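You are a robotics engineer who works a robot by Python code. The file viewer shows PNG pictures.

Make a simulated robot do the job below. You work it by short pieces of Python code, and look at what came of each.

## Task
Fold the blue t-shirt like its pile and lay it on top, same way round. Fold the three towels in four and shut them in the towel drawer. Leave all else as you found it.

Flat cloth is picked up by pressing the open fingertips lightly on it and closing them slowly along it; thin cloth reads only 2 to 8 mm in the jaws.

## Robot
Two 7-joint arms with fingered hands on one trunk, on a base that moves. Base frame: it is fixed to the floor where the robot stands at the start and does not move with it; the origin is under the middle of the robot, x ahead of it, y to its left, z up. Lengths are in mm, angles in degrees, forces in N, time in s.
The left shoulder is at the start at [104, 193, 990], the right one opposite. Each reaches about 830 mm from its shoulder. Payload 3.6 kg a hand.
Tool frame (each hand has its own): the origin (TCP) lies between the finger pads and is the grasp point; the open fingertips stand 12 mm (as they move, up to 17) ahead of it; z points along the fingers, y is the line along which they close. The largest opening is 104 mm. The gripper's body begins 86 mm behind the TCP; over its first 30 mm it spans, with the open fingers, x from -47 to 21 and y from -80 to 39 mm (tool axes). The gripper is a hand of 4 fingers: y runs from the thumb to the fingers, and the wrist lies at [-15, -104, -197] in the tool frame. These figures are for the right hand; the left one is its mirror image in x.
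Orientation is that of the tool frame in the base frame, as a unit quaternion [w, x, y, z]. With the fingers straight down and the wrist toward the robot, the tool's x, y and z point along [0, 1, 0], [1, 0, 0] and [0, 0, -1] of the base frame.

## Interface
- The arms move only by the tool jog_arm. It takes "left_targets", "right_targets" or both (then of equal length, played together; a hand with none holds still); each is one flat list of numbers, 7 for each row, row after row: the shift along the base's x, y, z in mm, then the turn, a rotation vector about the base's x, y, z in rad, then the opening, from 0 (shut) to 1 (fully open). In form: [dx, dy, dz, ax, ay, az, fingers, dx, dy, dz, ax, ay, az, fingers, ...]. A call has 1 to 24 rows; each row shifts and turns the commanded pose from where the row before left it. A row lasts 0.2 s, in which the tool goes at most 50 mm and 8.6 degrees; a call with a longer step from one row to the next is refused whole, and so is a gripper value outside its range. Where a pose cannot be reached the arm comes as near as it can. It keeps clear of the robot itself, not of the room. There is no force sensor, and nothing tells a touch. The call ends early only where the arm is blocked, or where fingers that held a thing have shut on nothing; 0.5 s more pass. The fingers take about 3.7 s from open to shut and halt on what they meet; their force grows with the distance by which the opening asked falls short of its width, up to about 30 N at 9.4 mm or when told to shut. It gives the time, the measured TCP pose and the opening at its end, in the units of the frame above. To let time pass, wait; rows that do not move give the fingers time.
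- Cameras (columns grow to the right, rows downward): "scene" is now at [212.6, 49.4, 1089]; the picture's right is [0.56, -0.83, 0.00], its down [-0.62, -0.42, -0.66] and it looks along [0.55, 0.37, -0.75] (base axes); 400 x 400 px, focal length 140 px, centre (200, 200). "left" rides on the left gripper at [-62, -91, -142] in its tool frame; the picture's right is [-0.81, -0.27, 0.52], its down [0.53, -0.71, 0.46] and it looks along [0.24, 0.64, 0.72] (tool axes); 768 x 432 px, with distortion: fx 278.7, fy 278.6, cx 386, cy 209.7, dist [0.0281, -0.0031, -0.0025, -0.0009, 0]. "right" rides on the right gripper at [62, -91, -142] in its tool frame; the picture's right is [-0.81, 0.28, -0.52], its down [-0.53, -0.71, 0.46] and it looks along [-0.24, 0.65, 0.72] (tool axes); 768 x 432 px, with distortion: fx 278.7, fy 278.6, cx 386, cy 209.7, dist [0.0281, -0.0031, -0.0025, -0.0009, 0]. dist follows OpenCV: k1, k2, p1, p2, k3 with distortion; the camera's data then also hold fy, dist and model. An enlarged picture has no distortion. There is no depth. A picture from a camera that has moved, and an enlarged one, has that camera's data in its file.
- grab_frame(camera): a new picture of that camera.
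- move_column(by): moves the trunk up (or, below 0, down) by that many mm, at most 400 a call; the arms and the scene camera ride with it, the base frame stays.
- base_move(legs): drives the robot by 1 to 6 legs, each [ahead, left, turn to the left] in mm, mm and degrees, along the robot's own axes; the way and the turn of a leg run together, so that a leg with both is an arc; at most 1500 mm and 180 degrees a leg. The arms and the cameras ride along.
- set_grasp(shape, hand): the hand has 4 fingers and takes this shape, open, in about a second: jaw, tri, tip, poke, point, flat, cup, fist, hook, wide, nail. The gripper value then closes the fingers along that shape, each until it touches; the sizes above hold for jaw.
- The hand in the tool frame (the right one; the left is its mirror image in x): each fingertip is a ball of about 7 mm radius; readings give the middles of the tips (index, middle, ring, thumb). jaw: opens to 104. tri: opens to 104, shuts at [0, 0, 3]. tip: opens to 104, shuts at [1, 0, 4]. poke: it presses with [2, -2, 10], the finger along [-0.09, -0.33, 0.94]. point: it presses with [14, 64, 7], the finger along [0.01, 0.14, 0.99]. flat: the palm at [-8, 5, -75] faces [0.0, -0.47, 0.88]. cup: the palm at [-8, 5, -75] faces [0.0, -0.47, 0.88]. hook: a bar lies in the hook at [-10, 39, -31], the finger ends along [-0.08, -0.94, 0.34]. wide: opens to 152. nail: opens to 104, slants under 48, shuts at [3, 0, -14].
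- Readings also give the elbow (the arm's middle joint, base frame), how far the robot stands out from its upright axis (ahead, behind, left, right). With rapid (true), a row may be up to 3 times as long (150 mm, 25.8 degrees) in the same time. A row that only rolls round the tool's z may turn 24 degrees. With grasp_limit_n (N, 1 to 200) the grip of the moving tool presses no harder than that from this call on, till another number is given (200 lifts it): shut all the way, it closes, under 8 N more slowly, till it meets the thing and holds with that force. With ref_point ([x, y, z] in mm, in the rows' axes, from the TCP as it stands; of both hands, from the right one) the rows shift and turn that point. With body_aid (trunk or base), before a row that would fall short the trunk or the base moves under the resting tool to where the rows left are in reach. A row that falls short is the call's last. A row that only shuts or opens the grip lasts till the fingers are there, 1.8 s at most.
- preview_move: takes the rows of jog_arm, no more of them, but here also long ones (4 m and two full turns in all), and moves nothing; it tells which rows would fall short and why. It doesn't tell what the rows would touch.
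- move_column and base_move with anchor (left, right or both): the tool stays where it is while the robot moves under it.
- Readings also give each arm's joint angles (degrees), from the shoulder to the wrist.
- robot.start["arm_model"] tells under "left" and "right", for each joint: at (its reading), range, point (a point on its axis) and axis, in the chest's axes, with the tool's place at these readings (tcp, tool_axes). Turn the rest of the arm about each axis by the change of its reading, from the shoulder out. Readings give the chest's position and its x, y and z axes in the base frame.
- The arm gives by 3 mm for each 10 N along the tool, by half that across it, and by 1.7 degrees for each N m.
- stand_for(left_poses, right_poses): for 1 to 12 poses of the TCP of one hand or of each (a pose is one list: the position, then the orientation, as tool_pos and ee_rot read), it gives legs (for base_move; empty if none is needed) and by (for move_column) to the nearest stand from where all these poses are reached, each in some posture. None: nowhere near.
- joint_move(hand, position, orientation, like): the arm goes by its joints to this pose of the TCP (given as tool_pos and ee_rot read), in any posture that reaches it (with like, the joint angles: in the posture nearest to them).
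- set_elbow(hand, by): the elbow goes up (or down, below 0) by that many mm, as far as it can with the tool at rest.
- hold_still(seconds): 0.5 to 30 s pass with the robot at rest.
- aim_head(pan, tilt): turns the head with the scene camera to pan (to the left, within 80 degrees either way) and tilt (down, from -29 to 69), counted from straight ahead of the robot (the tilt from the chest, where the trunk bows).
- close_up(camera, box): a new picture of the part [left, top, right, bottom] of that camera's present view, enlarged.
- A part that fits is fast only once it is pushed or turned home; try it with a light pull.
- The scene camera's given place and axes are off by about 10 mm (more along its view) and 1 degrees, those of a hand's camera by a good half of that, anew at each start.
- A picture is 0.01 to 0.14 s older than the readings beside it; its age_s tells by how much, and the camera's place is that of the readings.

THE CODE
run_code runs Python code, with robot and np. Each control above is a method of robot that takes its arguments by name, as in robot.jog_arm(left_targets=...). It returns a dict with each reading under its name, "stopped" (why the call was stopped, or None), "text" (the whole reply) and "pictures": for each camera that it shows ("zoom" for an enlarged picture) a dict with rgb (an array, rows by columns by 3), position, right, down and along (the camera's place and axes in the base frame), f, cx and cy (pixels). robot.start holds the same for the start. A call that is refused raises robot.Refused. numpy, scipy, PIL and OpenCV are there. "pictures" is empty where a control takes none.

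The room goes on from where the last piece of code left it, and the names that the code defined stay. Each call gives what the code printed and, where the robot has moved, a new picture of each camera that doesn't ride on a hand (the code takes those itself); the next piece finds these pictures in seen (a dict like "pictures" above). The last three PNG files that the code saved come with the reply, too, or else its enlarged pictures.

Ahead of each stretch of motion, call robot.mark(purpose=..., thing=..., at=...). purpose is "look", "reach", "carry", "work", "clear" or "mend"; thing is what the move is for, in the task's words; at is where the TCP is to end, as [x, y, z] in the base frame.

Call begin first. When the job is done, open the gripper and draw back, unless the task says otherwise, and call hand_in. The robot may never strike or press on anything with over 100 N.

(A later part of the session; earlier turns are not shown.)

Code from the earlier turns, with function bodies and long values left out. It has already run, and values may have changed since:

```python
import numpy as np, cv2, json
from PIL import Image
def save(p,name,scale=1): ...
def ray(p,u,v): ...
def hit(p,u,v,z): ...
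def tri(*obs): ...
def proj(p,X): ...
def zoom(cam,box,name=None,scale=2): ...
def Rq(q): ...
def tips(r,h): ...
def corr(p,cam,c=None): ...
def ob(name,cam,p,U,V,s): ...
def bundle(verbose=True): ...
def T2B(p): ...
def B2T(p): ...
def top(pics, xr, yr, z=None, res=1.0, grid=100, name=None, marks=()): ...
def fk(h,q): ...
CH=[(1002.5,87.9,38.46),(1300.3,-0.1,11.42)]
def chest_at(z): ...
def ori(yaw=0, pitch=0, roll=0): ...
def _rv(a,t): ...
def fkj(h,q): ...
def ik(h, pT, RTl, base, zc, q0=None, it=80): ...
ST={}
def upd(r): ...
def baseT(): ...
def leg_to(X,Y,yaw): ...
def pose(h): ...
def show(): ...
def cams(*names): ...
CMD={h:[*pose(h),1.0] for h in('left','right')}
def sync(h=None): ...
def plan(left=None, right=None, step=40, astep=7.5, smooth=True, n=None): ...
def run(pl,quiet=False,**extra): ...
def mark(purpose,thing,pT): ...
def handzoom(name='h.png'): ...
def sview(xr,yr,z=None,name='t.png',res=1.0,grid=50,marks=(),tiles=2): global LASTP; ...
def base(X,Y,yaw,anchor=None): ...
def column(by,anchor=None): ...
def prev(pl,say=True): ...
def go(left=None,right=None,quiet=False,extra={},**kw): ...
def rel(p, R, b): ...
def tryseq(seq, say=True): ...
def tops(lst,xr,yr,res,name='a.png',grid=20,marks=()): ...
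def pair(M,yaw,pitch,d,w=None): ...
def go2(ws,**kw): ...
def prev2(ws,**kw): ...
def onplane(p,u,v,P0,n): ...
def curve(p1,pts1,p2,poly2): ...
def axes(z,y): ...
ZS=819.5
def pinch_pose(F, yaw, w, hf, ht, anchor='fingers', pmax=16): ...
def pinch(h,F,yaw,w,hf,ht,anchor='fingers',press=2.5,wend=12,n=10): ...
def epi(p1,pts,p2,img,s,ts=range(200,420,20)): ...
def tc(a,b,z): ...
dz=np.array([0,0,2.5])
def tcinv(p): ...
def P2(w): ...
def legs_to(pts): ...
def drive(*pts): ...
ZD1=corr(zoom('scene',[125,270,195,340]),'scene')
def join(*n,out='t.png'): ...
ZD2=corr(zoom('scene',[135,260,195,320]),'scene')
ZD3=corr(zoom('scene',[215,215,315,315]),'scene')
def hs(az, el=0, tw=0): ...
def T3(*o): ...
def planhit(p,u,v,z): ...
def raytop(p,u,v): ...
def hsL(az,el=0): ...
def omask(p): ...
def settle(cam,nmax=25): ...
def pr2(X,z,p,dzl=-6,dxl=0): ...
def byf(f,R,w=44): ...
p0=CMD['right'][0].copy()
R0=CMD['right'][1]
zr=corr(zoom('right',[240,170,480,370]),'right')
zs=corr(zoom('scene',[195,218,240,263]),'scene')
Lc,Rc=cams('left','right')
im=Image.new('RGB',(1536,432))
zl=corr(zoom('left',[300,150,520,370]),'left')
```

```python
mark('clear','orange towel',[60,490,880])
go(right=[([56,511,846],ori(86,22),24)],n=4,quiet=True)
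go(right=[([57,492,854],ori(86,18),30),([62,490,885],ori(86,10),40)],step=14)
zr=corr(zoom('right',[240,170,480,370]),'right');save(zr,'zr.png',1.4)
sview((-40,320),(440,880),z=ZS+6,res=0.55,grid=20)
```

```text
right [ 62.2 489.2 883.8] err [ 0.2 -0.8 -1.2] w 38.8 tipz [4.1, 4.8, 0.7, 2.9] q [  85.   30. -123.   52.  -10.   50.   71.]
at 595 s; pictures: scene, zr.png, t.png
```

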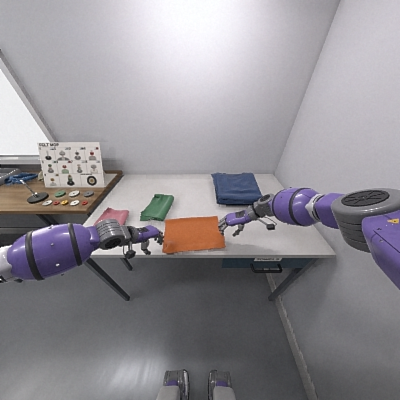

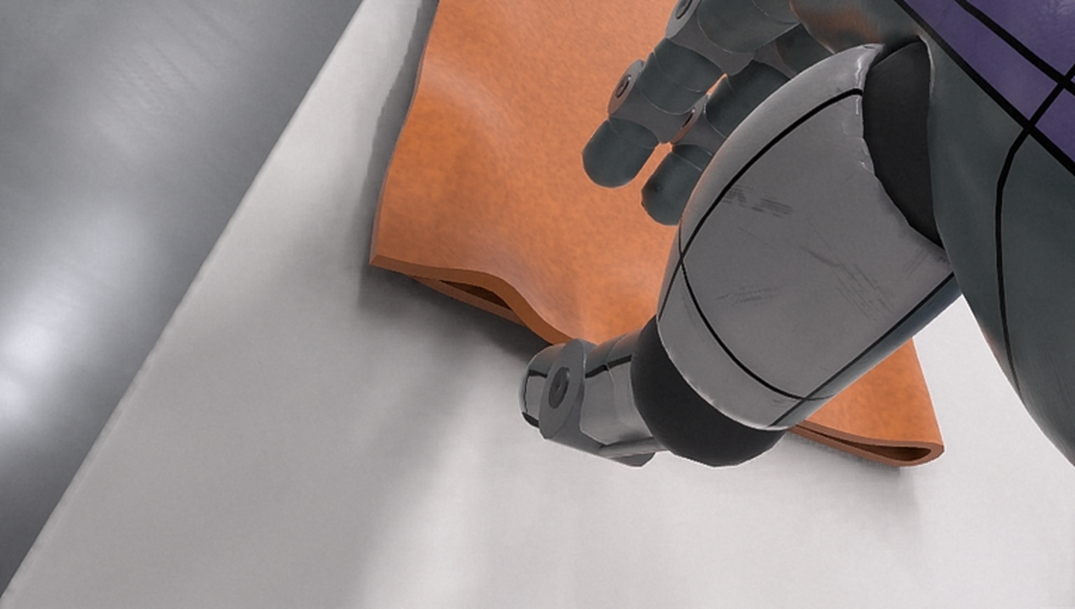

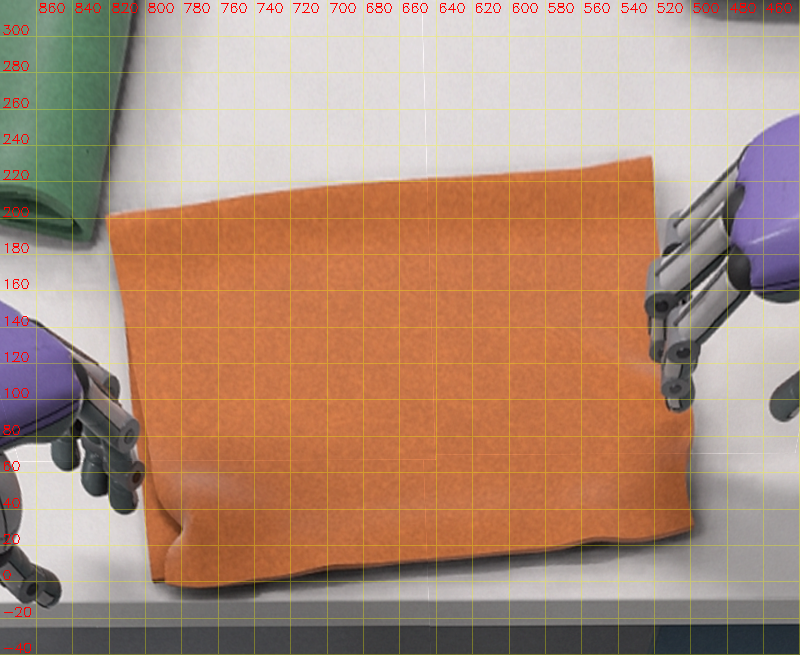

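```python
yw=6.0;u=np.array([np.cos(np.radians(yw)),np.sin(np.radians(yw)),0]);nn=np.array([-u[1],u[0],0]);O=np.array([28,501,0.])
res=[]
for X in (-200,-250,-300):
  for Y in (632,690):
    for yaw in (0,10):
      for zc in (1311,1230):
        B=(X,Y,yaw);e=[];q=[]
        for b,z,p,dy in [(15,835,0,0),(150,945,10,5),(258,857,30,12),(305,855,12,20)]:
            r=ik('right',tc(158,b,z),ori(yw+90-dy,-p),B,zc,it=50);l=ik('left',tc(40,b,z),ori(yw-90+dy,p),B,zc,it=50)
            e+= [r[0],l[0]];q+=[r[1][3],l[1][3]]
        res.append((max(e),B,zc,min(q),max(q)))
res.sort(key=lambda r:(r[0],-r[3]))
for r in res[:14]: print(r)
```

```text
(0.0, (-200, 690, 10), 1230, np.float64(103.0), np.float64(140.0))
(0.0, (-250, 690, 10), 1230, np.float64(94.0), np.float64(133.0))
(0.0, (-250, 690, 0), 1230, np.float64(84.0), np.float64(138.0))
(0.0, (-200, 690, 10), 1311, np.float64(82.0), np.float64(123.0))
(0.0, (-250, 632, 10), 1230, np.float64(82.0), np.float64(134.0))
(0.0, (-300, 690, 10), 1230, np.float64(82.0), np.float64(124.0))
(0.0, (-200, 690, 0), 1311, np.float64(73.0), np.float64(129.0))
(0.0, (-250, 632, 0), 1230, np.float64(71.0), np.float64(141.0))
(0.0, (-200, 632, 10), 1311, np.float64(70.0), np.float64(126.0))
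(0.0, (-250, 690, 10), 1311, np.float64(70.0), np.float64(114.0))
(0.0, (-300, 632, 10), 1230, np.float64(70.0), np.float64(123.0))
(0.0, (-300, 690, 0), 1230, np.float64(70.0), np.float64(130.0))
(0.0, (-200, 632, 0), 1311, np.float64(60.0), np.float64(132.0))
(0.0, (-250, 690, 0), 1311, np.float64(58.0), np.float64(120.0))
at 595 s; pictures: none, as the robot has not moved
```

```python
B1=(-255,690,4)
FR=tc(158,41,0)[:2];FL=tc(38,42,0)[:2]
def P2(w): return pinch_pose(FL,yw-90,w+2*(w-14)/28,820.5,828,'thumb'),pinch_pose(FR,yw+90,w,828.5,820)
a,b=P2(42)
la=rel(a[0]+[0,0,70],a[1],B1);rb=rel(b[0]+[0,0,70],b[1],B1);print(la[0],rb[0])
pl=plan(left=[((CMD['left'][0]+la[0])/2+[0,0,45],ori(-60,0),44),(la[0],la[1],44)],right=[((CMD['right'][0]+rb[0])/2+[0,0,20],ori(90,10),42),(rb[0],rb[1],42)],step=35)
if prev(pl):
    mark('reach','orange towel',a[0])
    run(pl,True);print(ST['stands out'])
    drive(B1)
    Lc,Rc=cams('left','right')
    top([corr(Lc,'left')],(-20,270),(450,730),z=ZS+6,res=0.5,grid=20,name='t1.png');top([corr(Rc,'right')],(-20,270),(450,730),z=ZS+6,res=0.5,grid=20,name='t2.png');join('t1.png','t2.png')
```

```text
[-134.81738123  438.00696787  904.48251615] [-14.88136932 441.9286013  904.44801499]
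12 rows every row is in reach
[500.0, 260.0, 260.0, 480.0]
left [ 61.  516.3 904.6] y [ 0.1  -0.99 -0.11] z [-0.01  0.11 -0.99] w 43.0 q [ 67.   2. -92.  87.  60. -55.  -2.] el [   5.  881. 1146.]
right [181.3 528.4 903.6] y [-0.1   0.98  0.19] z [-0.02  0.19 -0.98] w 41.0 q [  92.   47. -127.   75.  -16.   47.   68.] el [   7.  303. 1265.]
base [-258.5  687.7    4.1] chest z 1311.1 t 600.0
None [500.0, 260.0, 260.0, 480.0]
at 600 s; pictures: scene, t.png
```

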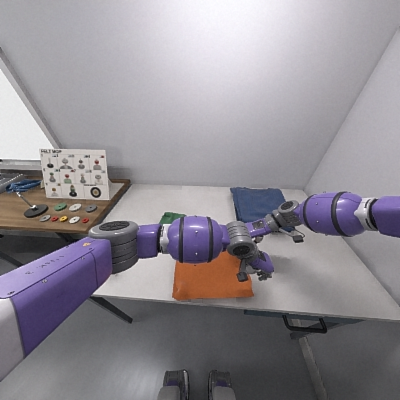

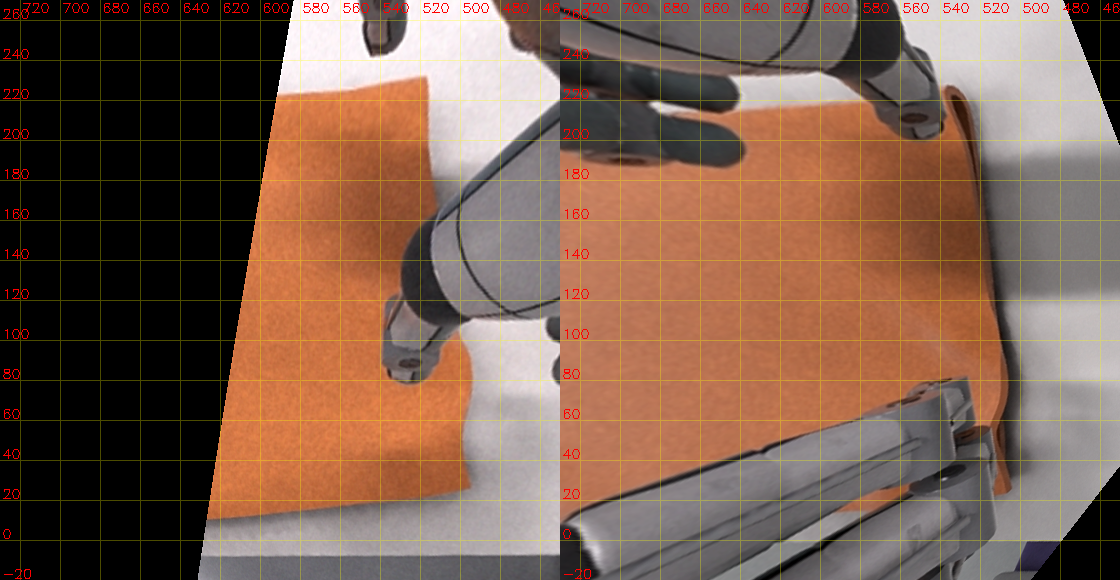

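```python
O=np.array([26,501,0.])
FR=tc(156,42,0)[:2];FL=tc(38,45,0)[:2]
def P2(w): return pinch_pose(FL,yw-90,w+4*(w-14)/28,820.5,828,'thumb'),pinch_pose(FR,yw+90,w,828.5,820)
arc=[(37,852,-10,0),(55,898,-2,0),(100,936,6,3),(158,945,14,7),(212,915,24,11),(246,864,32,13)]
AL=[(tc(38,b,z),ori(yw-90+dy,p)) for b,z,p,dy in arc];AR=[(tc(156,b,z),ori(yw+90-dy,-p)) for b,z,p,dy in arc]
B=tuple(baseT())
if tryseq([(B,*P2(42)),(B,*P2(14))]+[(B,l,r) for l,r in zip(AL,AR)]):
    a,b=P2(42)
    go(left=[(a[0]+[0,0,10],a[1],46),(a[0]-dz,a[1],46)],right=[(b[0]+[0,0,10],b[1],42),(b[0]-dz,b[1],42)],step=16)
    wl=[];wr=[]
    for k in np.linspace(42,14,5)[1:]:
        a,b=P2(k);wl.append((a[0]-dz,a[1],k+4*(k-14)/28));wr.append((b[0]-dz,b[1],k))
    go(left=wl,right=wr,n=10,quiet=True,smooth=False)
    go(left=[(None,None,0)],right=[(None,None,0)],n=3)
    zl=zoom('left',[280,150,560,380],'zl.png',1.4);zr=zoom('right',[200,150,460,360],'zr.png',1.4)
```

```text
every row is in reach
left [ 61.7 519.3 834.3] err [-0.6 -0.5  2.3] w 45.0 tipz [4.6, 3.9, 0.2, 3.5] q [ 61.   0. -94.  76.  59. -47.  -9.]
right [180.8 530.9 837.2] err [ 1.1 -0.1  5.3] w 42.0 tipz [4.3, 4.1, 0.4, 2.9] q [  80.   40. -123.   62.  -14.   49.   61.]
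left [ 60.6 535.1 833.7] err [ 0.  -0.5  1.8] w 5.0 tipz [2.8, 3.6, 1.0, 1.3] q [ 62.  -1. -95.  76.  59. -54.  -7.]
right [177.6 545.  834.7] err [-0.7  0.4  1.7] w 9.0 tipz [3.8, 3.6, 0.0, -0.2] q [  76.   40. -118.   58.  -10.   53.   56.]
at 605 s; pictures: scene, zl.png, zr.png
```

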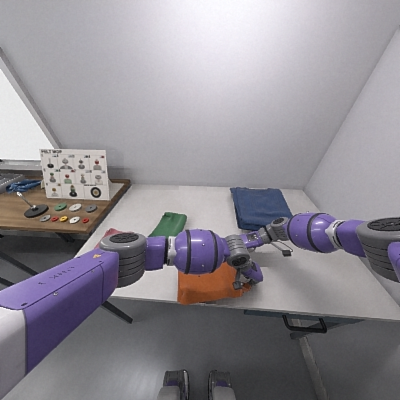

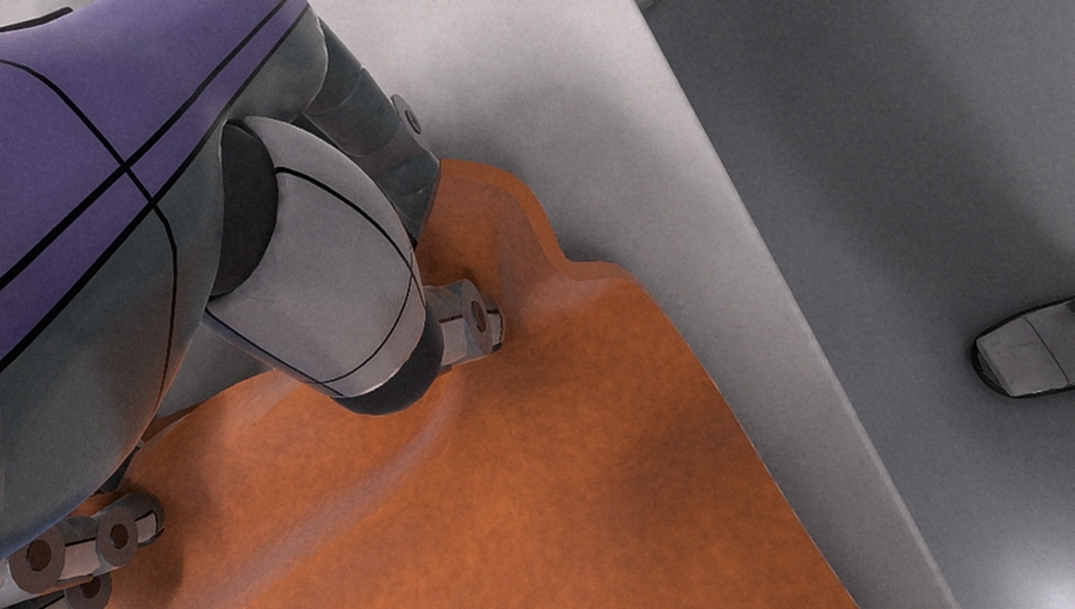

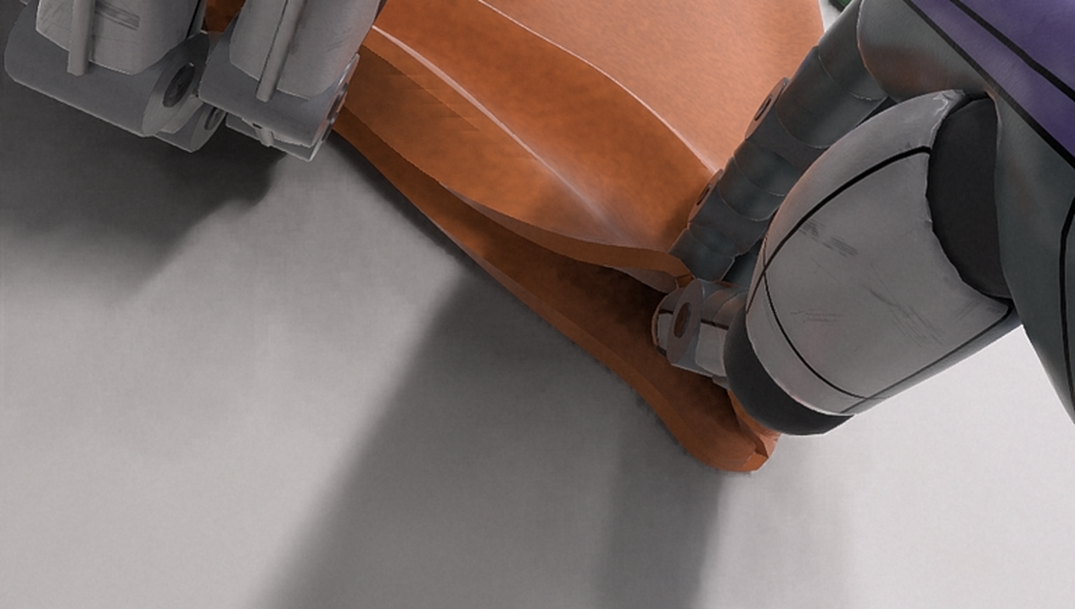

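```python
mark('work','orange towel',AR[-1][0])
go(left=[(tc(38,37,860),ori(yw-90,-10))],right=[(tc(156,35,860),ori(yw+90,10))],n=3)
zl=zoom('left',[280,150,560,380],'zl.png',1.4);zr=zoom('right',[170,130,460,380],'zr.png',1.4)
zs=corr(zoom('scene',[215,255,275,315]),'scene');save(zs,'zs.png',2)
```

```text
left [ 59.5 542.4 860.7] err [-0.5  0.7  0.7] w 4.8 tipz [2.9, 4.0, 0.6, 1.5] q [ 65.   3. -95.  84.  59. -54.  -4.]
right [176.6 552.1 860.4] err [-0.8 -0.1  0.4] w 4.5 tipz [3.6, 3.6, -0.3, 1.0] q [  85.   42. -124.   70.  -16.   44.   66.]
at 606 s; pictures: scene, zl.png, zr.png, zs.png
```

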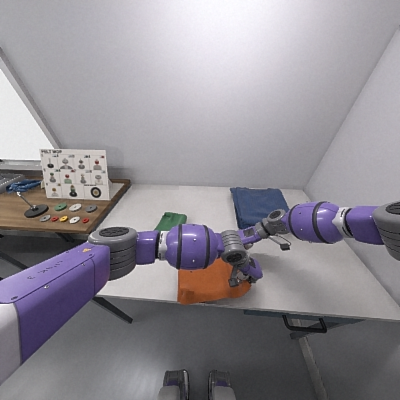

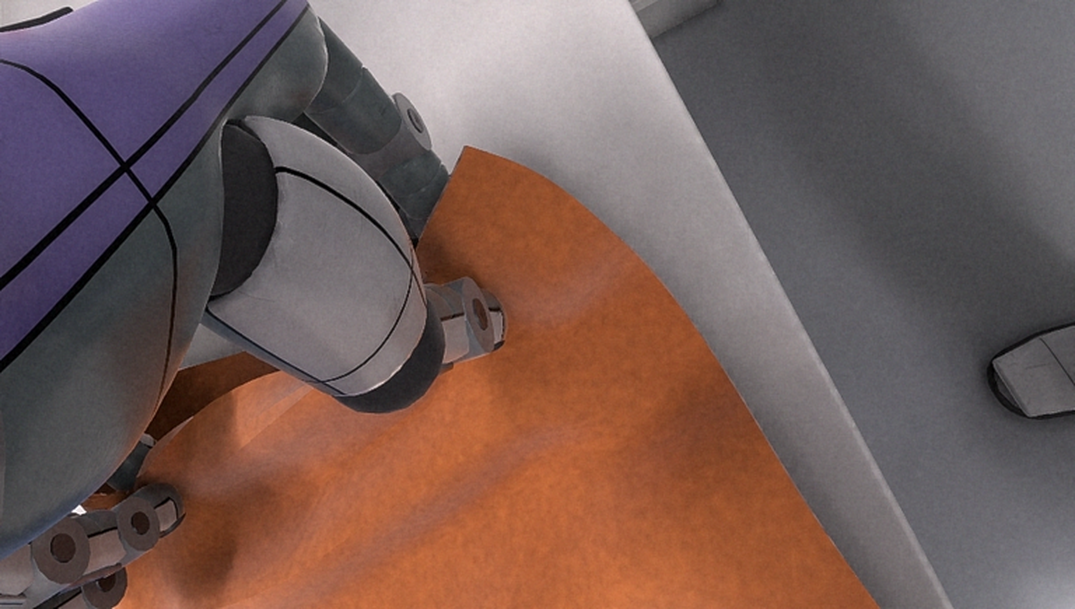

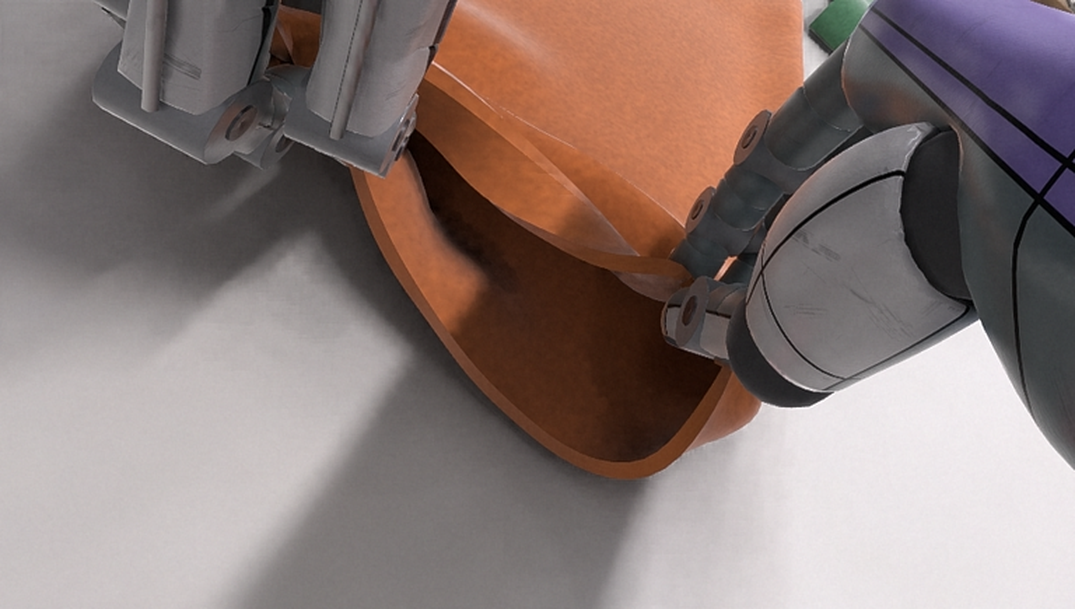

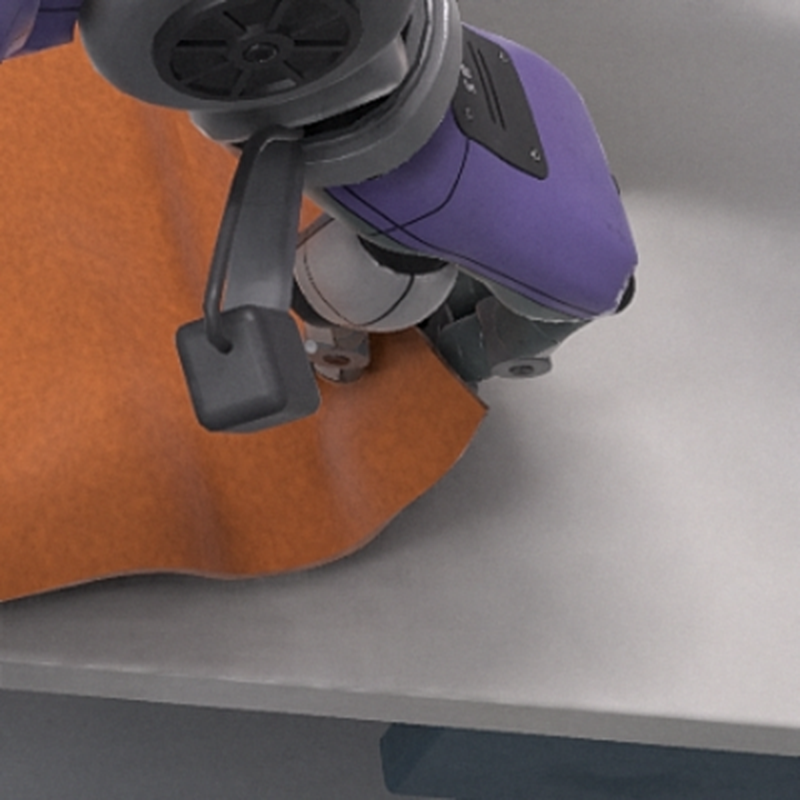

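```python
FR=tc(150,44,0)[:2]
p,R=pinch_pose(FR,yw+90,46,831,819.5,pmax=26)
mark('mend','orange towel',p)
go(left=[(tc(38,35,850),ori(yw-90,-10))],right=[(tc(156,24,848),ori(yw+90,14),20)],n=4,quiet=True)
go(right=[(p+[0,0,16],R,46)],n=4)
zr=zoom('right',[200,150,460,380],'zr.png',1.6)
Rc=corr(cams('right')[0],'right');top([Rc],(80,250),(470,620),z=ZS+2,res=0.3,grid=10,name='t.png');print(B2T(tips(ST,'right')).round(1))
```

```text
right [172.2 530.7 851.9] err [-1.5  0.2  0.5] w 44.8 tipz [4.4, 4.4, 0.0, 2.7] q [  81.   44. -122.   66.  -14.   49.   61.]
[[163.6 560.  854. ]
 [179.7 561.8 854.2]
 [196.  563.6 858.8]
 [176.6 502.  842.7]]
at 610 s; pictures: scene, zr.png, t.png
```

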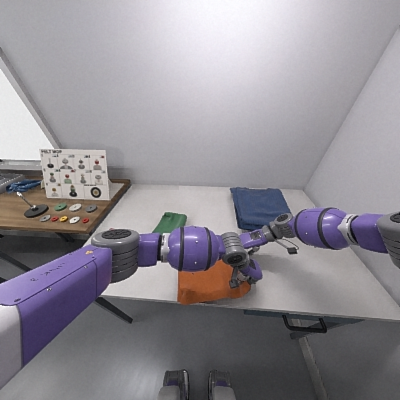

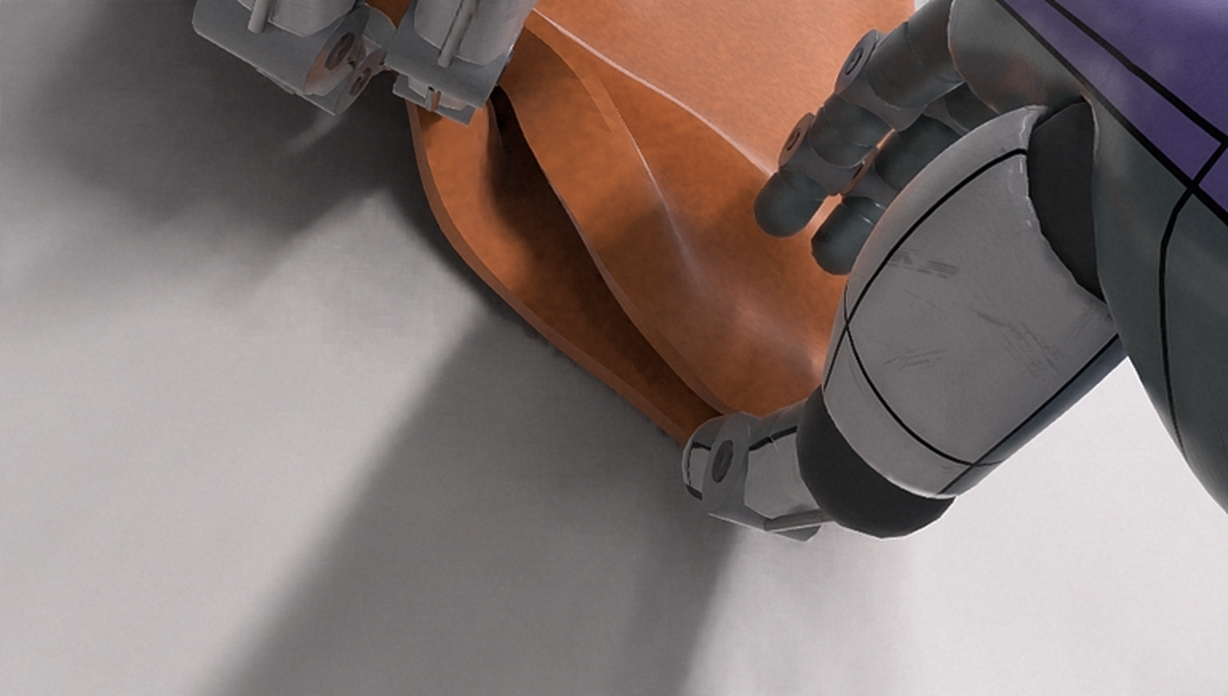

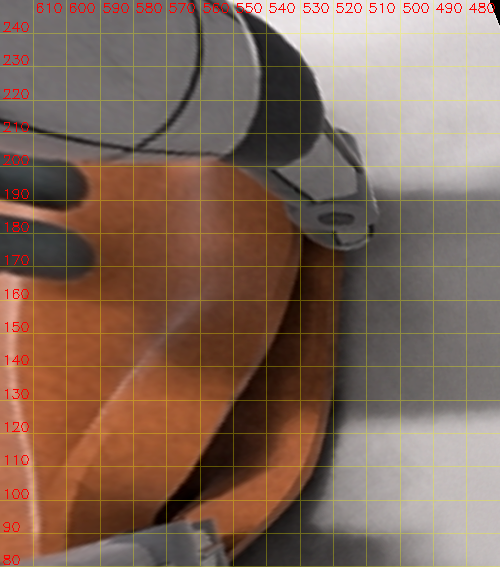

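```python
go(right=[(p-[0,0,3],R,46)],n=3)
print(B2T(tips(ST,'right')).round(1))
ws=[]
for k in (38,30,22,15):
    pp,RR=pinch_pose(FR,yw+90,k,830.5,819.5,pmax=24);ws.append((pp-[0,0,3],RR,k))
go(right=ws,n=10,smooth=False);print(B2T(tips(ST,'right')).round(1))
zr=zoom('right',[200,150,460,380],'zr0.png',1.4)
go(right=[(None,None,0)],n=3)
zr=zoom('right',[200,150,460,380],'zr.png',1.4)
```

```text
right [173.2 530.5 838.3] err [-0.5  0.1  5.9] w 45.0 tipz [4.4, 4.4, 0.0, 2.0] q [  79.   42. -121.   63.  -14.   49.   60.]
[[164.8 559.9 840.2]
 [180.9 561.6 840.4]
 [197.1 563.4 845. ]
 [176.  503.1 830.3]]
right [171.  545.8 834.1] err [-1.1  0.2  1.8] w 14.8 tipz [3.4, 3.0, 1.4, -0.3] q [  69.   39. -112.   51.   -6.   62.   51.]
[[163.7 559.  836.5]
 [181.3 561.  837.2]
 [197.  558.7 837.3]
 [170.6 540.5 832.1]]
right [170.9 546.  834.3] err [-1.2  0.4  2. ] w 9.5 tipz [3.4, 3.1, -0.4, -0.2] q [  69.   39. -112.   51.   -6.   62.   51.]
at 614 s; pictures: scene, zr0.png, zr.png
```

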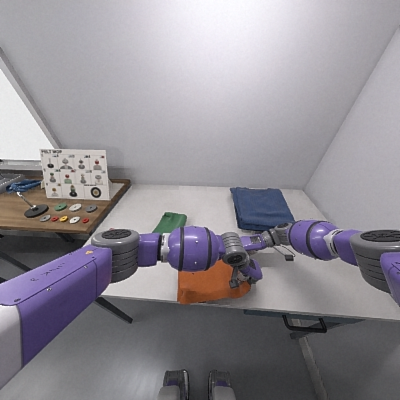

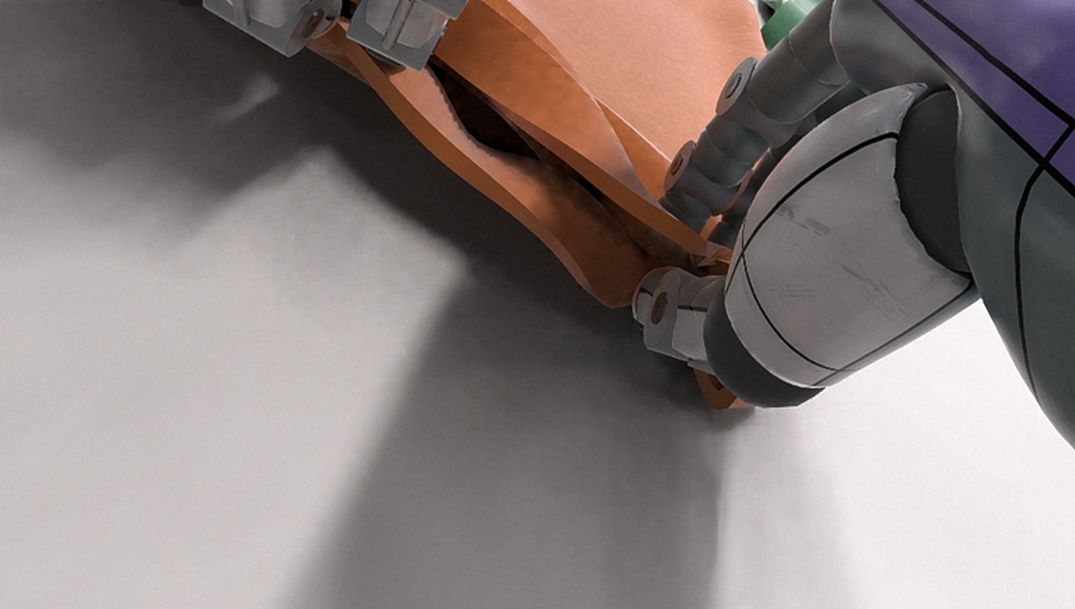

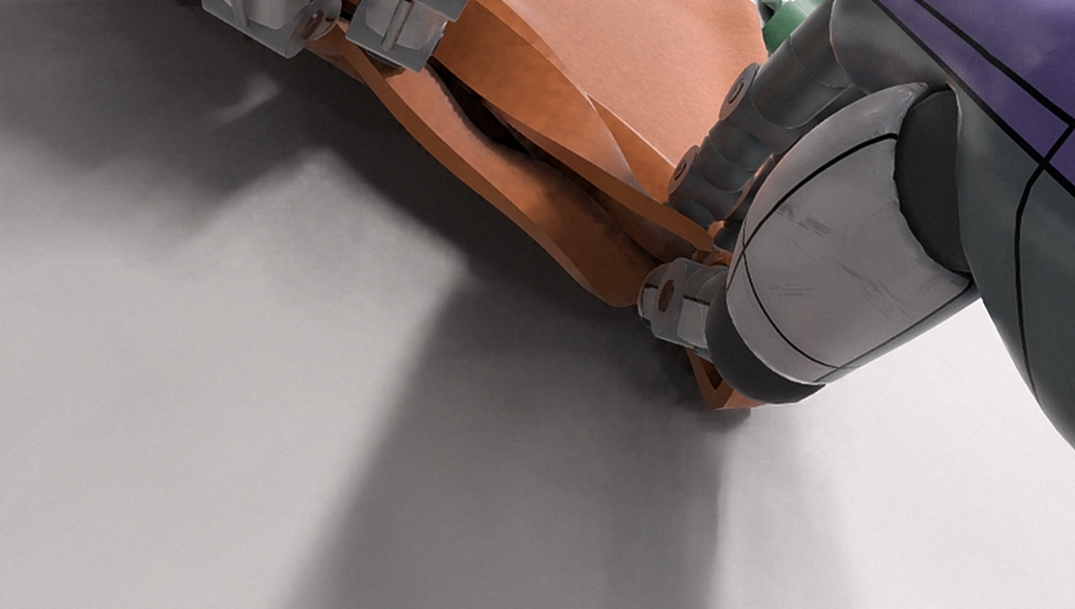

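```python
arc=[(37,862,-10,0),(55,900,-2,0),(100,936,6,3),(158,945,14,7),(212,915,24,11)]
AL=[(tc(38,b,z),ori(yw-90+dy,p)) for b,z,p,dy in arc];AR=[(tc(150,b,z),ori(yw+90-dy,-p+e)) for (b,z,p,dy),e in zip(arc,(8,5,0,0,0))]
mark('work','orange towel',tc(150,250,860))
go(left=AL,right=AR,step=18)
Lc,Rc=cams('left','right')
im=Image.new('RGB',(1536,432));im.paste(Image.fromarray(Lc['rgb']),(0,0));im.paste(Image.fromarray(Rc['rgb']),(768,0));im.save('h.png')
sview((-40,260),(580,880),z=ZS+6,res=0.4,grid=20)
```

```text
left [ 41.3 715.6 915.6] err [-0.3 -0.2  0.6] w 2.8 tipz [4.2, 3.5, 0.7, 0.7] q [ 59.  53. -95. 116.  78. -10. -30.]
right [151.1 727.4 916.4] err [-1.9 -0.1  1.4] w 3.5 tipz [4.0, 2.7, 0.0, 1.3] q [ 108.    3. -139.   84.  -64.   32.  163.]
at 618 s; pictures: scene, h.png, t.png
```

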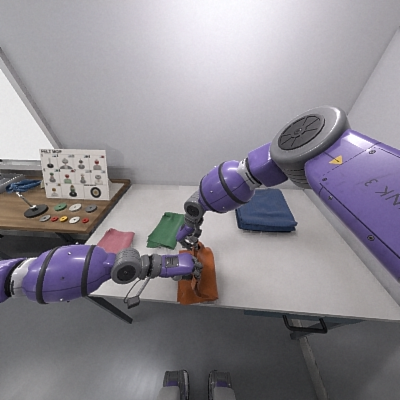

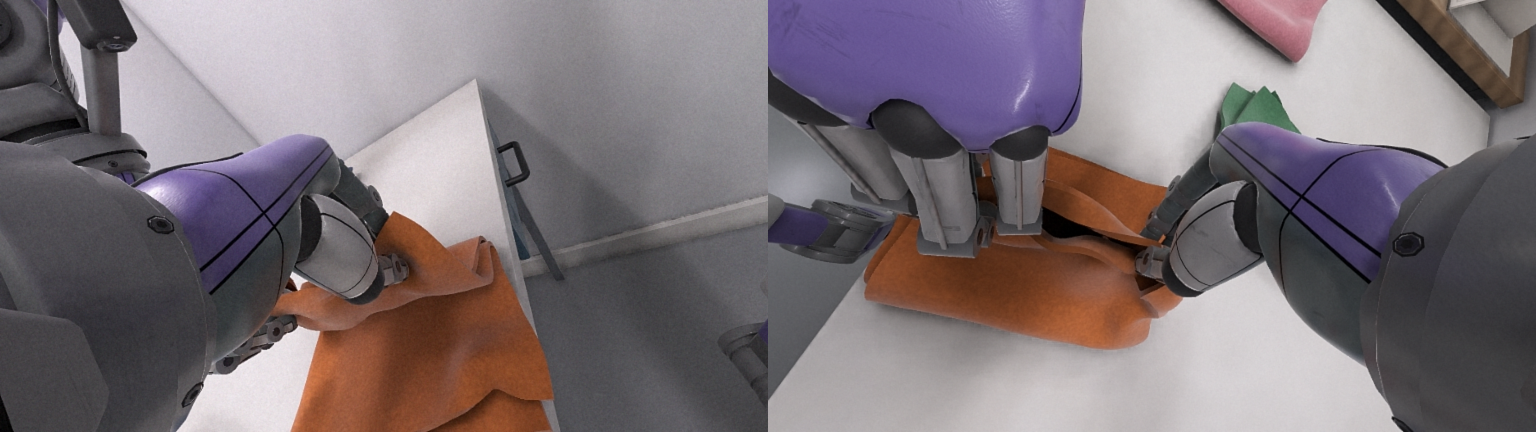

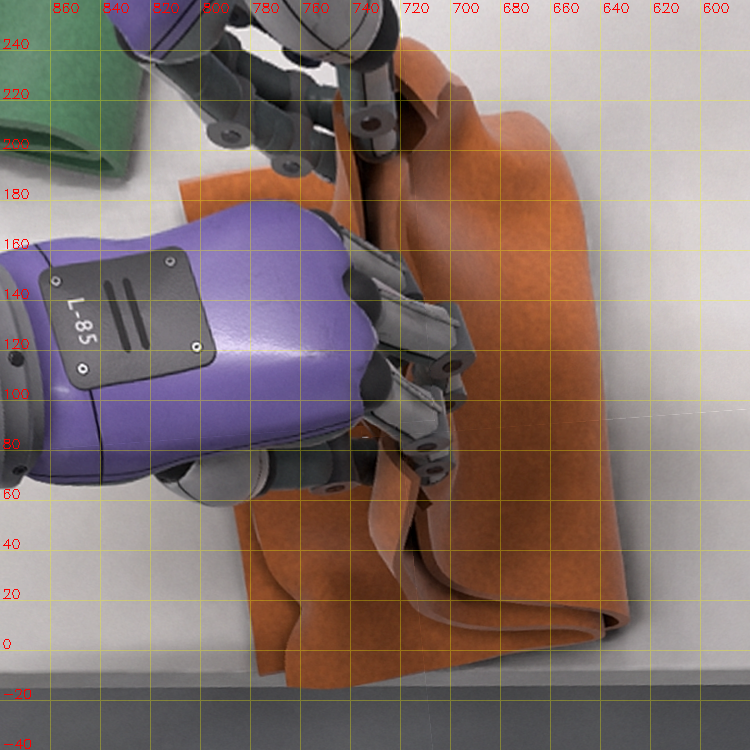

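```python
L=[(tc(35,228,888),ori(yw-90+12,28)),(tc(33,235,860),ori(yw-90+12,32))];R=[(tc(147,235,888),ori(yw+90-13,-26)),(tc(145,244,860),ori(yw+90-15,-28))]
go(left=L,right=R,step=14)
Lc,Rc=cams('left','right')
im=Image.new('RGB',(1536,432));im.paste(Image.fromarray(Lc['rgb']),(0,0));im.paste(Image.fromarray(Rc['rgb']),(768,0));im.save('h.png')
sview((-40,260),(580,880),z=ZS+10,res=0.4,grid=20)
```

```text
left [ 34.1 738.8 861.6] err [-0.1  0.6  1.6] w 2.8 tipz [4.2, 3.8, 0.7, 1.2] q [ 25.  49. -63. 102. 126. -23. -96.]
right [143.6 759.  861.5] err [-1.1  0.2  1.5] w 3.2 tipz [4.0, 2.7, 0.9, 1.3] q [  94.   -2. -132.   71.  -78.   41.  172.]
at 623 s; pictures: scene, h.png, t.png
```

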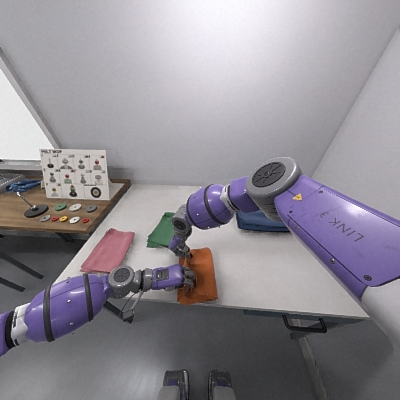

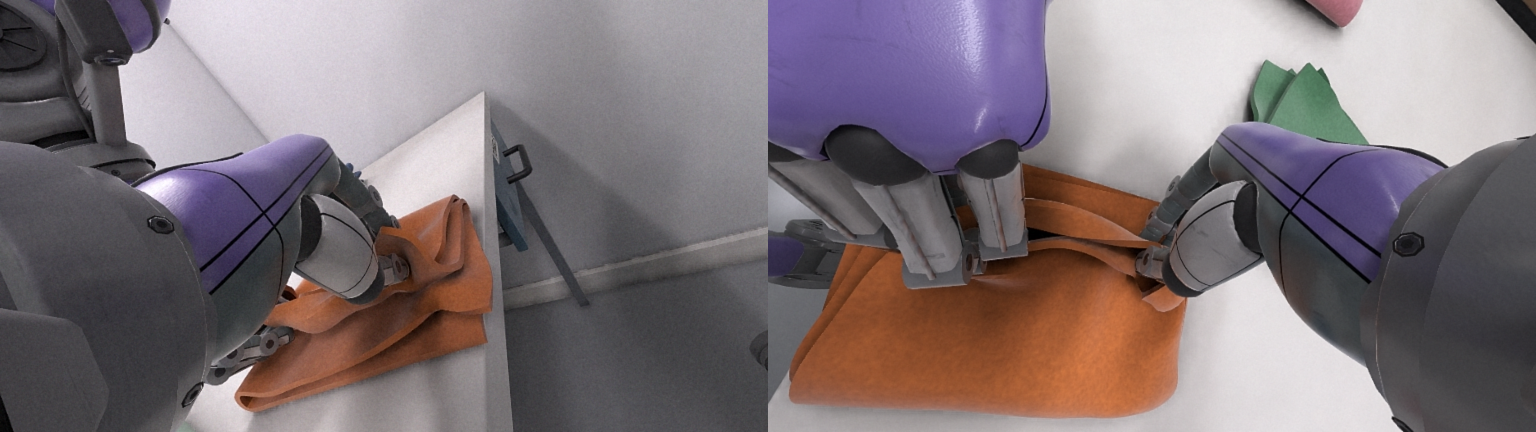

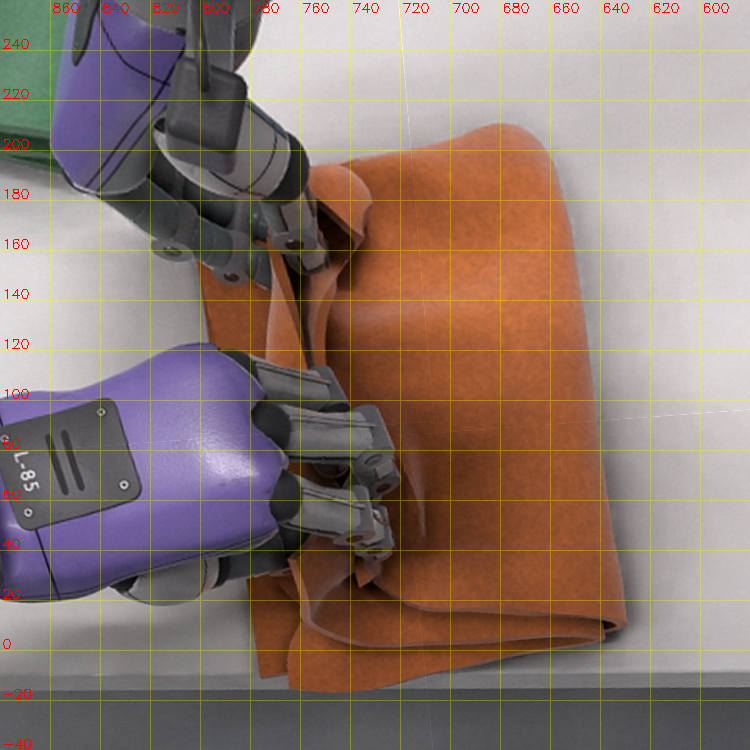

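```python
go(left=[(tc(33,243,860),ori(yw-90+12,30),26)],right=[(tc(145,251,860),ori(yw+90-16,-22),26)],n=5,quiet=True)
mark('clear','orange towel',tc(140,300,885))
L=[(tc(31,285,855),ori(yw-90+15,22),28),(tc(28,305,885),ori(yw-90+18,16),32)]
R=[(tc(146,285,858),ori(yw+90-22,-10),28),(tc(143,300,888),ori(yw+90-26,-4),32)]
go(left=L,right=R,step=16)
Lc,Rc=cams('left','right')
im=Image.new('RGB',(1536,432));im.paste(Image.fromarray(Lc['rgb']),(0,0));im.paste(Image.fromarray(Rc['rgb']),(768,0));im.save('h.png')
sview((-40,260),(580,880),z=ZS+10,res=0.4,grid=20)
```

```text
5 rows right hand would fall short: row 3, 4, 5 (row 3: joint 3, 7 at its end (1 is at the shoulder); short by 9.0 mm and 5.0 degrees; another posture of the arm reaches the last pose; with body_aid the robot looks for a place from which the rows are in reach)
Traceback (most recent call last):
  File "code205", line 5, in <module>
    go(left=L,right=R,step=16)
    ~~^^^^^^^^^^^^^^^^^^^^^^^^
  File "code31", line 14, in go
    if not prev(pl,False): raise RuntimeError('preview not clean; nothing moved')
                           ^^^^^^^^^^^^^^^^^^^^^^^^^^^^^^^^^^^^^^^^^^^^^^^^^^^^^^
RuntimeError: preview not clean; nothing moved
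at 629 s; pictures: scene
```

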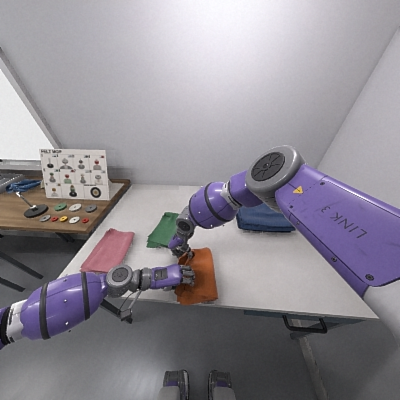

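```python
show()
for dy1,p1,dy2,p2 in [(12,-8,8,0),(16,-4,14,4),(8,-10,4,-2),(16,2,16,10)]:
    R=[(tc(146,285,858),ori(yw+90-dy1,p1),28),(tc(143,300,888),ori(yw+90-dy2,p2),32)]
    pl=plan(L,R,step=16);print(dy1,p1)
    if prev(pl): break
```

```text
left [ 33.3 746.  860.4] y [ 0.26 -0.82  0.5 ] z [ 0.15 -0.48 -0.87] w 25.8 q [ 28.  51. -66. 104. 124. -21. -92.] el [-195. 1114. 1108.]
right [142.9 766.4 860.7] y [ 0.16  0.91 -0.38] z [-0.07 -0.37 -0.93] w 23.8 q [  98.   -3. -139.   75.  -71.   29.  172.] el [  73.  552. 1286.]
base [-258.3  687.8    4.1] chest z 1310.8 t 628.8
12 -8
5 rows every row is in reach
at 629 s; pictures: scene
```

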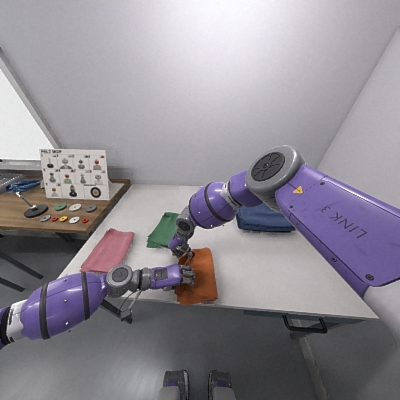

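```python
run(pl)
Lc,Rc=cams('left','right')
im=Image.new('RGB',(1536,432));im.paste(Image.fromarray(Lc['rgb']),(0,0));im.paste(Image.fromarray(Rc['rgb']),(768,0));im.save('h.png')
sview((-40,260),(580,880),z=ZS+10,res=0.4,grid=20)
```

```text
left [ 21.1 808.  885. ] err [-0.9  0.7 -0. ] w 32.0 tipz [3.8, 3.9, -0.1, 3.4] q [ 52.  65. -92. 118.  75. -11. -29.]
right [135.2 814.6 889.5] err [-1.7  0.3  1.5] w 30.5 tipz [4.3, 4.0, 0.3, 2.4] q [  90.   12. -121.   83.  -81.   21.  159.]
at 630 s; pictures: scene, h.png, t.png
```

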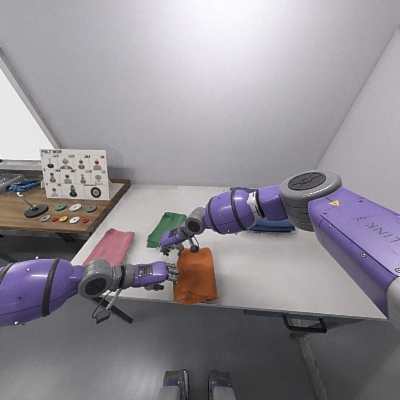

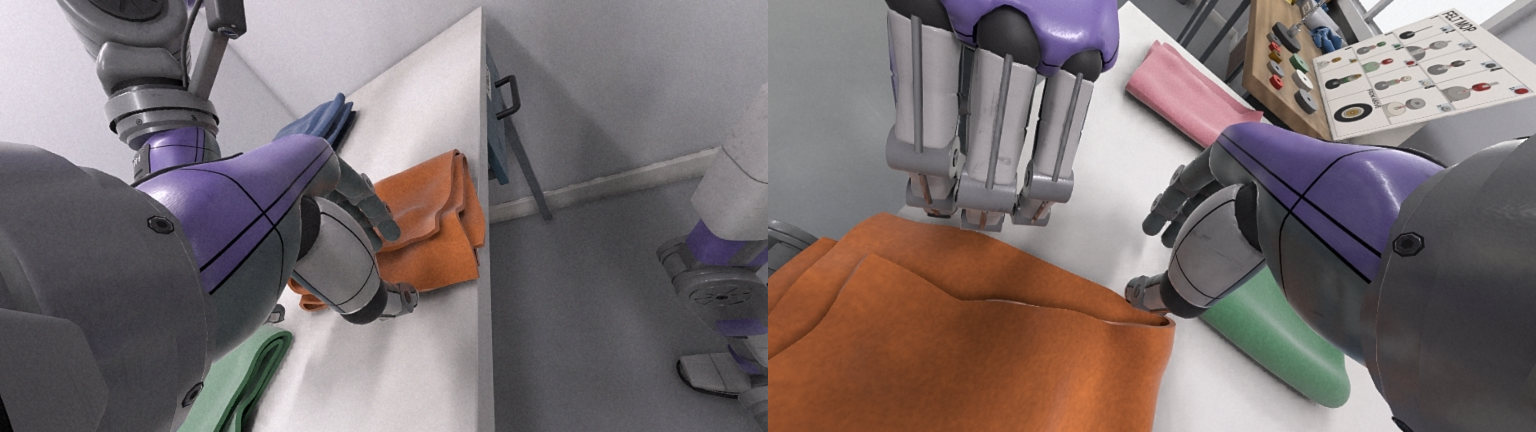

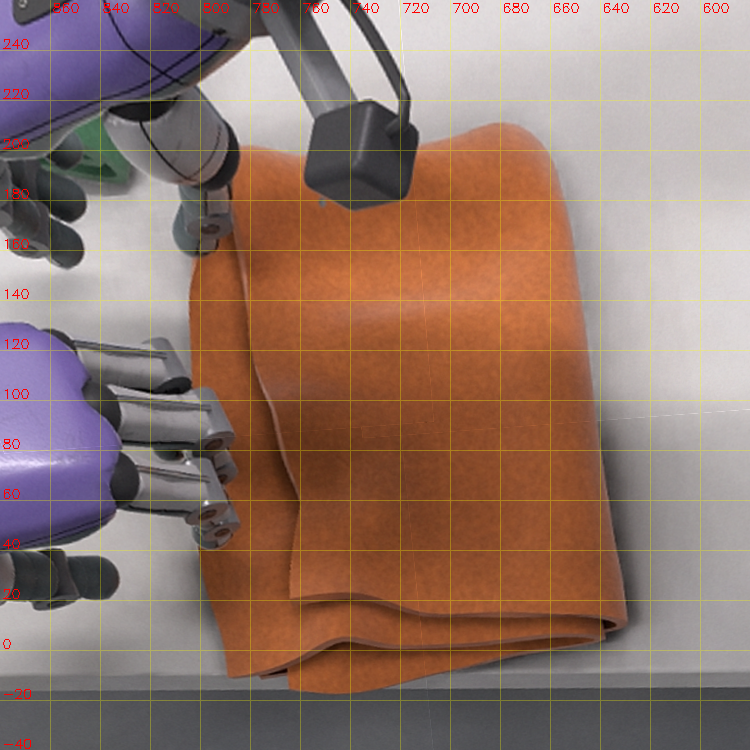

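```python
for nm,p,uv,s in[('bar1',ZD1,(420,560),2),('bar1',ZD1,(555,290),2),('edgeA',ZD1,(397,560),2),('edgeB',ZD1,(446,560),2),('bar3',ZD3,(520,567),2.5),('bar3a',ZD3,(520,552),2.5),('bar3b',ZD3,(520,582),2.5),('bar2',ZD2,(250,232),1)]:
    print(nm,B2T(hit(p,uv[0]/s,uv[1]/s,707)).round(1))
def hitX(p,u,v,X):
    o,d=ray(p,u,v);a=B2T(o);e=B2T(o+d)-a;return (a+e*(X-a[0])/e[0]).round()
print('front corners',hitX(ZD3,67/2.5,529/2.5,4),hitX(ZD3,82/2.5,432/2.5,4))
for B in [(-590,560,0),(-560,600,-20),(-520,640,-35),(-450,700,-45),(-400,720,-55)]:
  for zc in (1225,1150):
    for pt in (45,):
        print(B,zc,pt,[ik('right',[x,288,707],ori(0,pt),B,zc,q0=[30,20,-40,90,0,-40,60]) for x in (-45,-330)])
print(CH)
```

```text
bar1 [-31.8 326.2 707. ]
bar1 [-35. 250. 707.]
edgeA [-25.3 328.7 707. ]
edgeB [-39.1 323.4 707. ]
bar3 [-32.  291.2 707. ]
bar3a [-24.7 288.6 707. ]
bar3b [-39.1 293.7 707. ]
bar2 [-29.8 294.6 707. ]
front corners [  4. 507. 665.] [  4. 509. 769.]
(-590, 560, 0) 1225 45 [(0.0, array([ 22.,   7.,   8.,  68., -31.,  18.,  36.]), array([-509.,  326.,  907.])), (0.0, array([-23.,   7.,  10.,  93.,  -7.,  35.,  18.]), array([-735.,  326.,  983.]))]
(-590, 560, 0) 1150 45 [(0.0, array([ 20.,  16.,   0.,  92., -47.,  -0.,  63.]), array([-540.,  280.,  840.])), (0.0, array([-28.,   5.,  14., 113., -13.,  27.,  25.]), array([-764.,  334.,  950.]))]
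(-560, 600, -20) 1225 45 [(0.0, array([ 35.,   9., -15.,  56., -23.,  20.,  33.]), array([-501.,  330.,  919.])), (0.0, array([-12.,  16.,   3.,  91., -28.,  34.,  36.]), array([-744.,  371.,  957.]))]
(-560, 600, -20) 1150 45 [(0.0, array([ 35.,  19., -22.,  83., -32.,   2.,  52.]), array([-538.,  290.,  845.])), (0.0, array([-17.,  17.,   8., 111., -36.,  26.,  49.]), array([-775.,  372.,  915.]))]
(-520, 640, -35) 1225 45 [(0.0, array([ 46.,   8., -35.,  45., -14.,  26.,  31.]), array([-485.,  345.,  938.])), (0.0, array([ -2.,  28., -10.,  86., -25.,  35.,  40.]), array([-740.,  384.,  954.]))]
(-520, 640, -35) 1150 45 [(0.0, array([ 46.,  20., -40.,  75., -19.,   6.,  45.]), array([-532.,  307.,  859.])), (0.0, array([ -7.,  34.,  -5., 107., -28.,  25.,  48.]), array([-776.,  372.,  913.]))]
(-450, 700, -45) 1225 45 [(0.0, array([ 52.,  12., -49.,  40., -10.,  33.,  36.]), array([-460.,  377.,  953.])), (0.0, array([ 10.,  41., -24.,  76., -15.,  44.,  39.]), array([-704.,  406.,  973.]))]
(-450, 700, -45) 1150 45 [(0.0, array([ 54.,  26., -52.,  73.,  -9.,  13.,  43.]), array([-519.,  335.,  882.])), (0.0, array([  4.,  49., -15.,  98., -13.,  34.,  44.]), array([-745.,  395.,  940.]))]
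(-400, 720, -55) 1225 45 [(0.0, array([ 57.,   8., -59.,  32.,  -9.,  40.,  39.]), array([-435.,  399.,  964.])), (0.0, array([ 25.,  45., -41.,  68., -11.,  50.,  39.]), array([-677.,  421.,  982.]))]
(-400, 720, -55) 1150 45 [(0.0, array([ 61.,  24., -64.,  69.,  -5.,  19.,  44.]), array([-507.,  354.,  896.])), (0.0, array([ 21.,  57., -35.,  91.,  -7.,  39.,  42.]), array([-724.,  407.,  954.]))]
[(1002.5, 87.9, 38.46), (1300.3, -0.1, 11.42), (np.float64(1193.9), np.float64(45.74256970089914), np.float64(26.737268235820366)), (np.float64(1304.7), np.float64(-7.736640875656013), np.float64(10.229997692285131)), (np.float64(1215.0), np.float64(45.91718497630482), np.float64(24.69577001003557)), (np.float64(1307.6), np.float64(-8.184556595331383), np.float64(9.398492230280251)), (np.float64(1225.3), np.float64(40.41477915881003), np.float64(23.578178478201835)), (np.float64(1311.1), np.float64(-11.800003432488001), np.float64(8.331488454901045))]
at 630 s; pictures: none, as the robot has not moved
```

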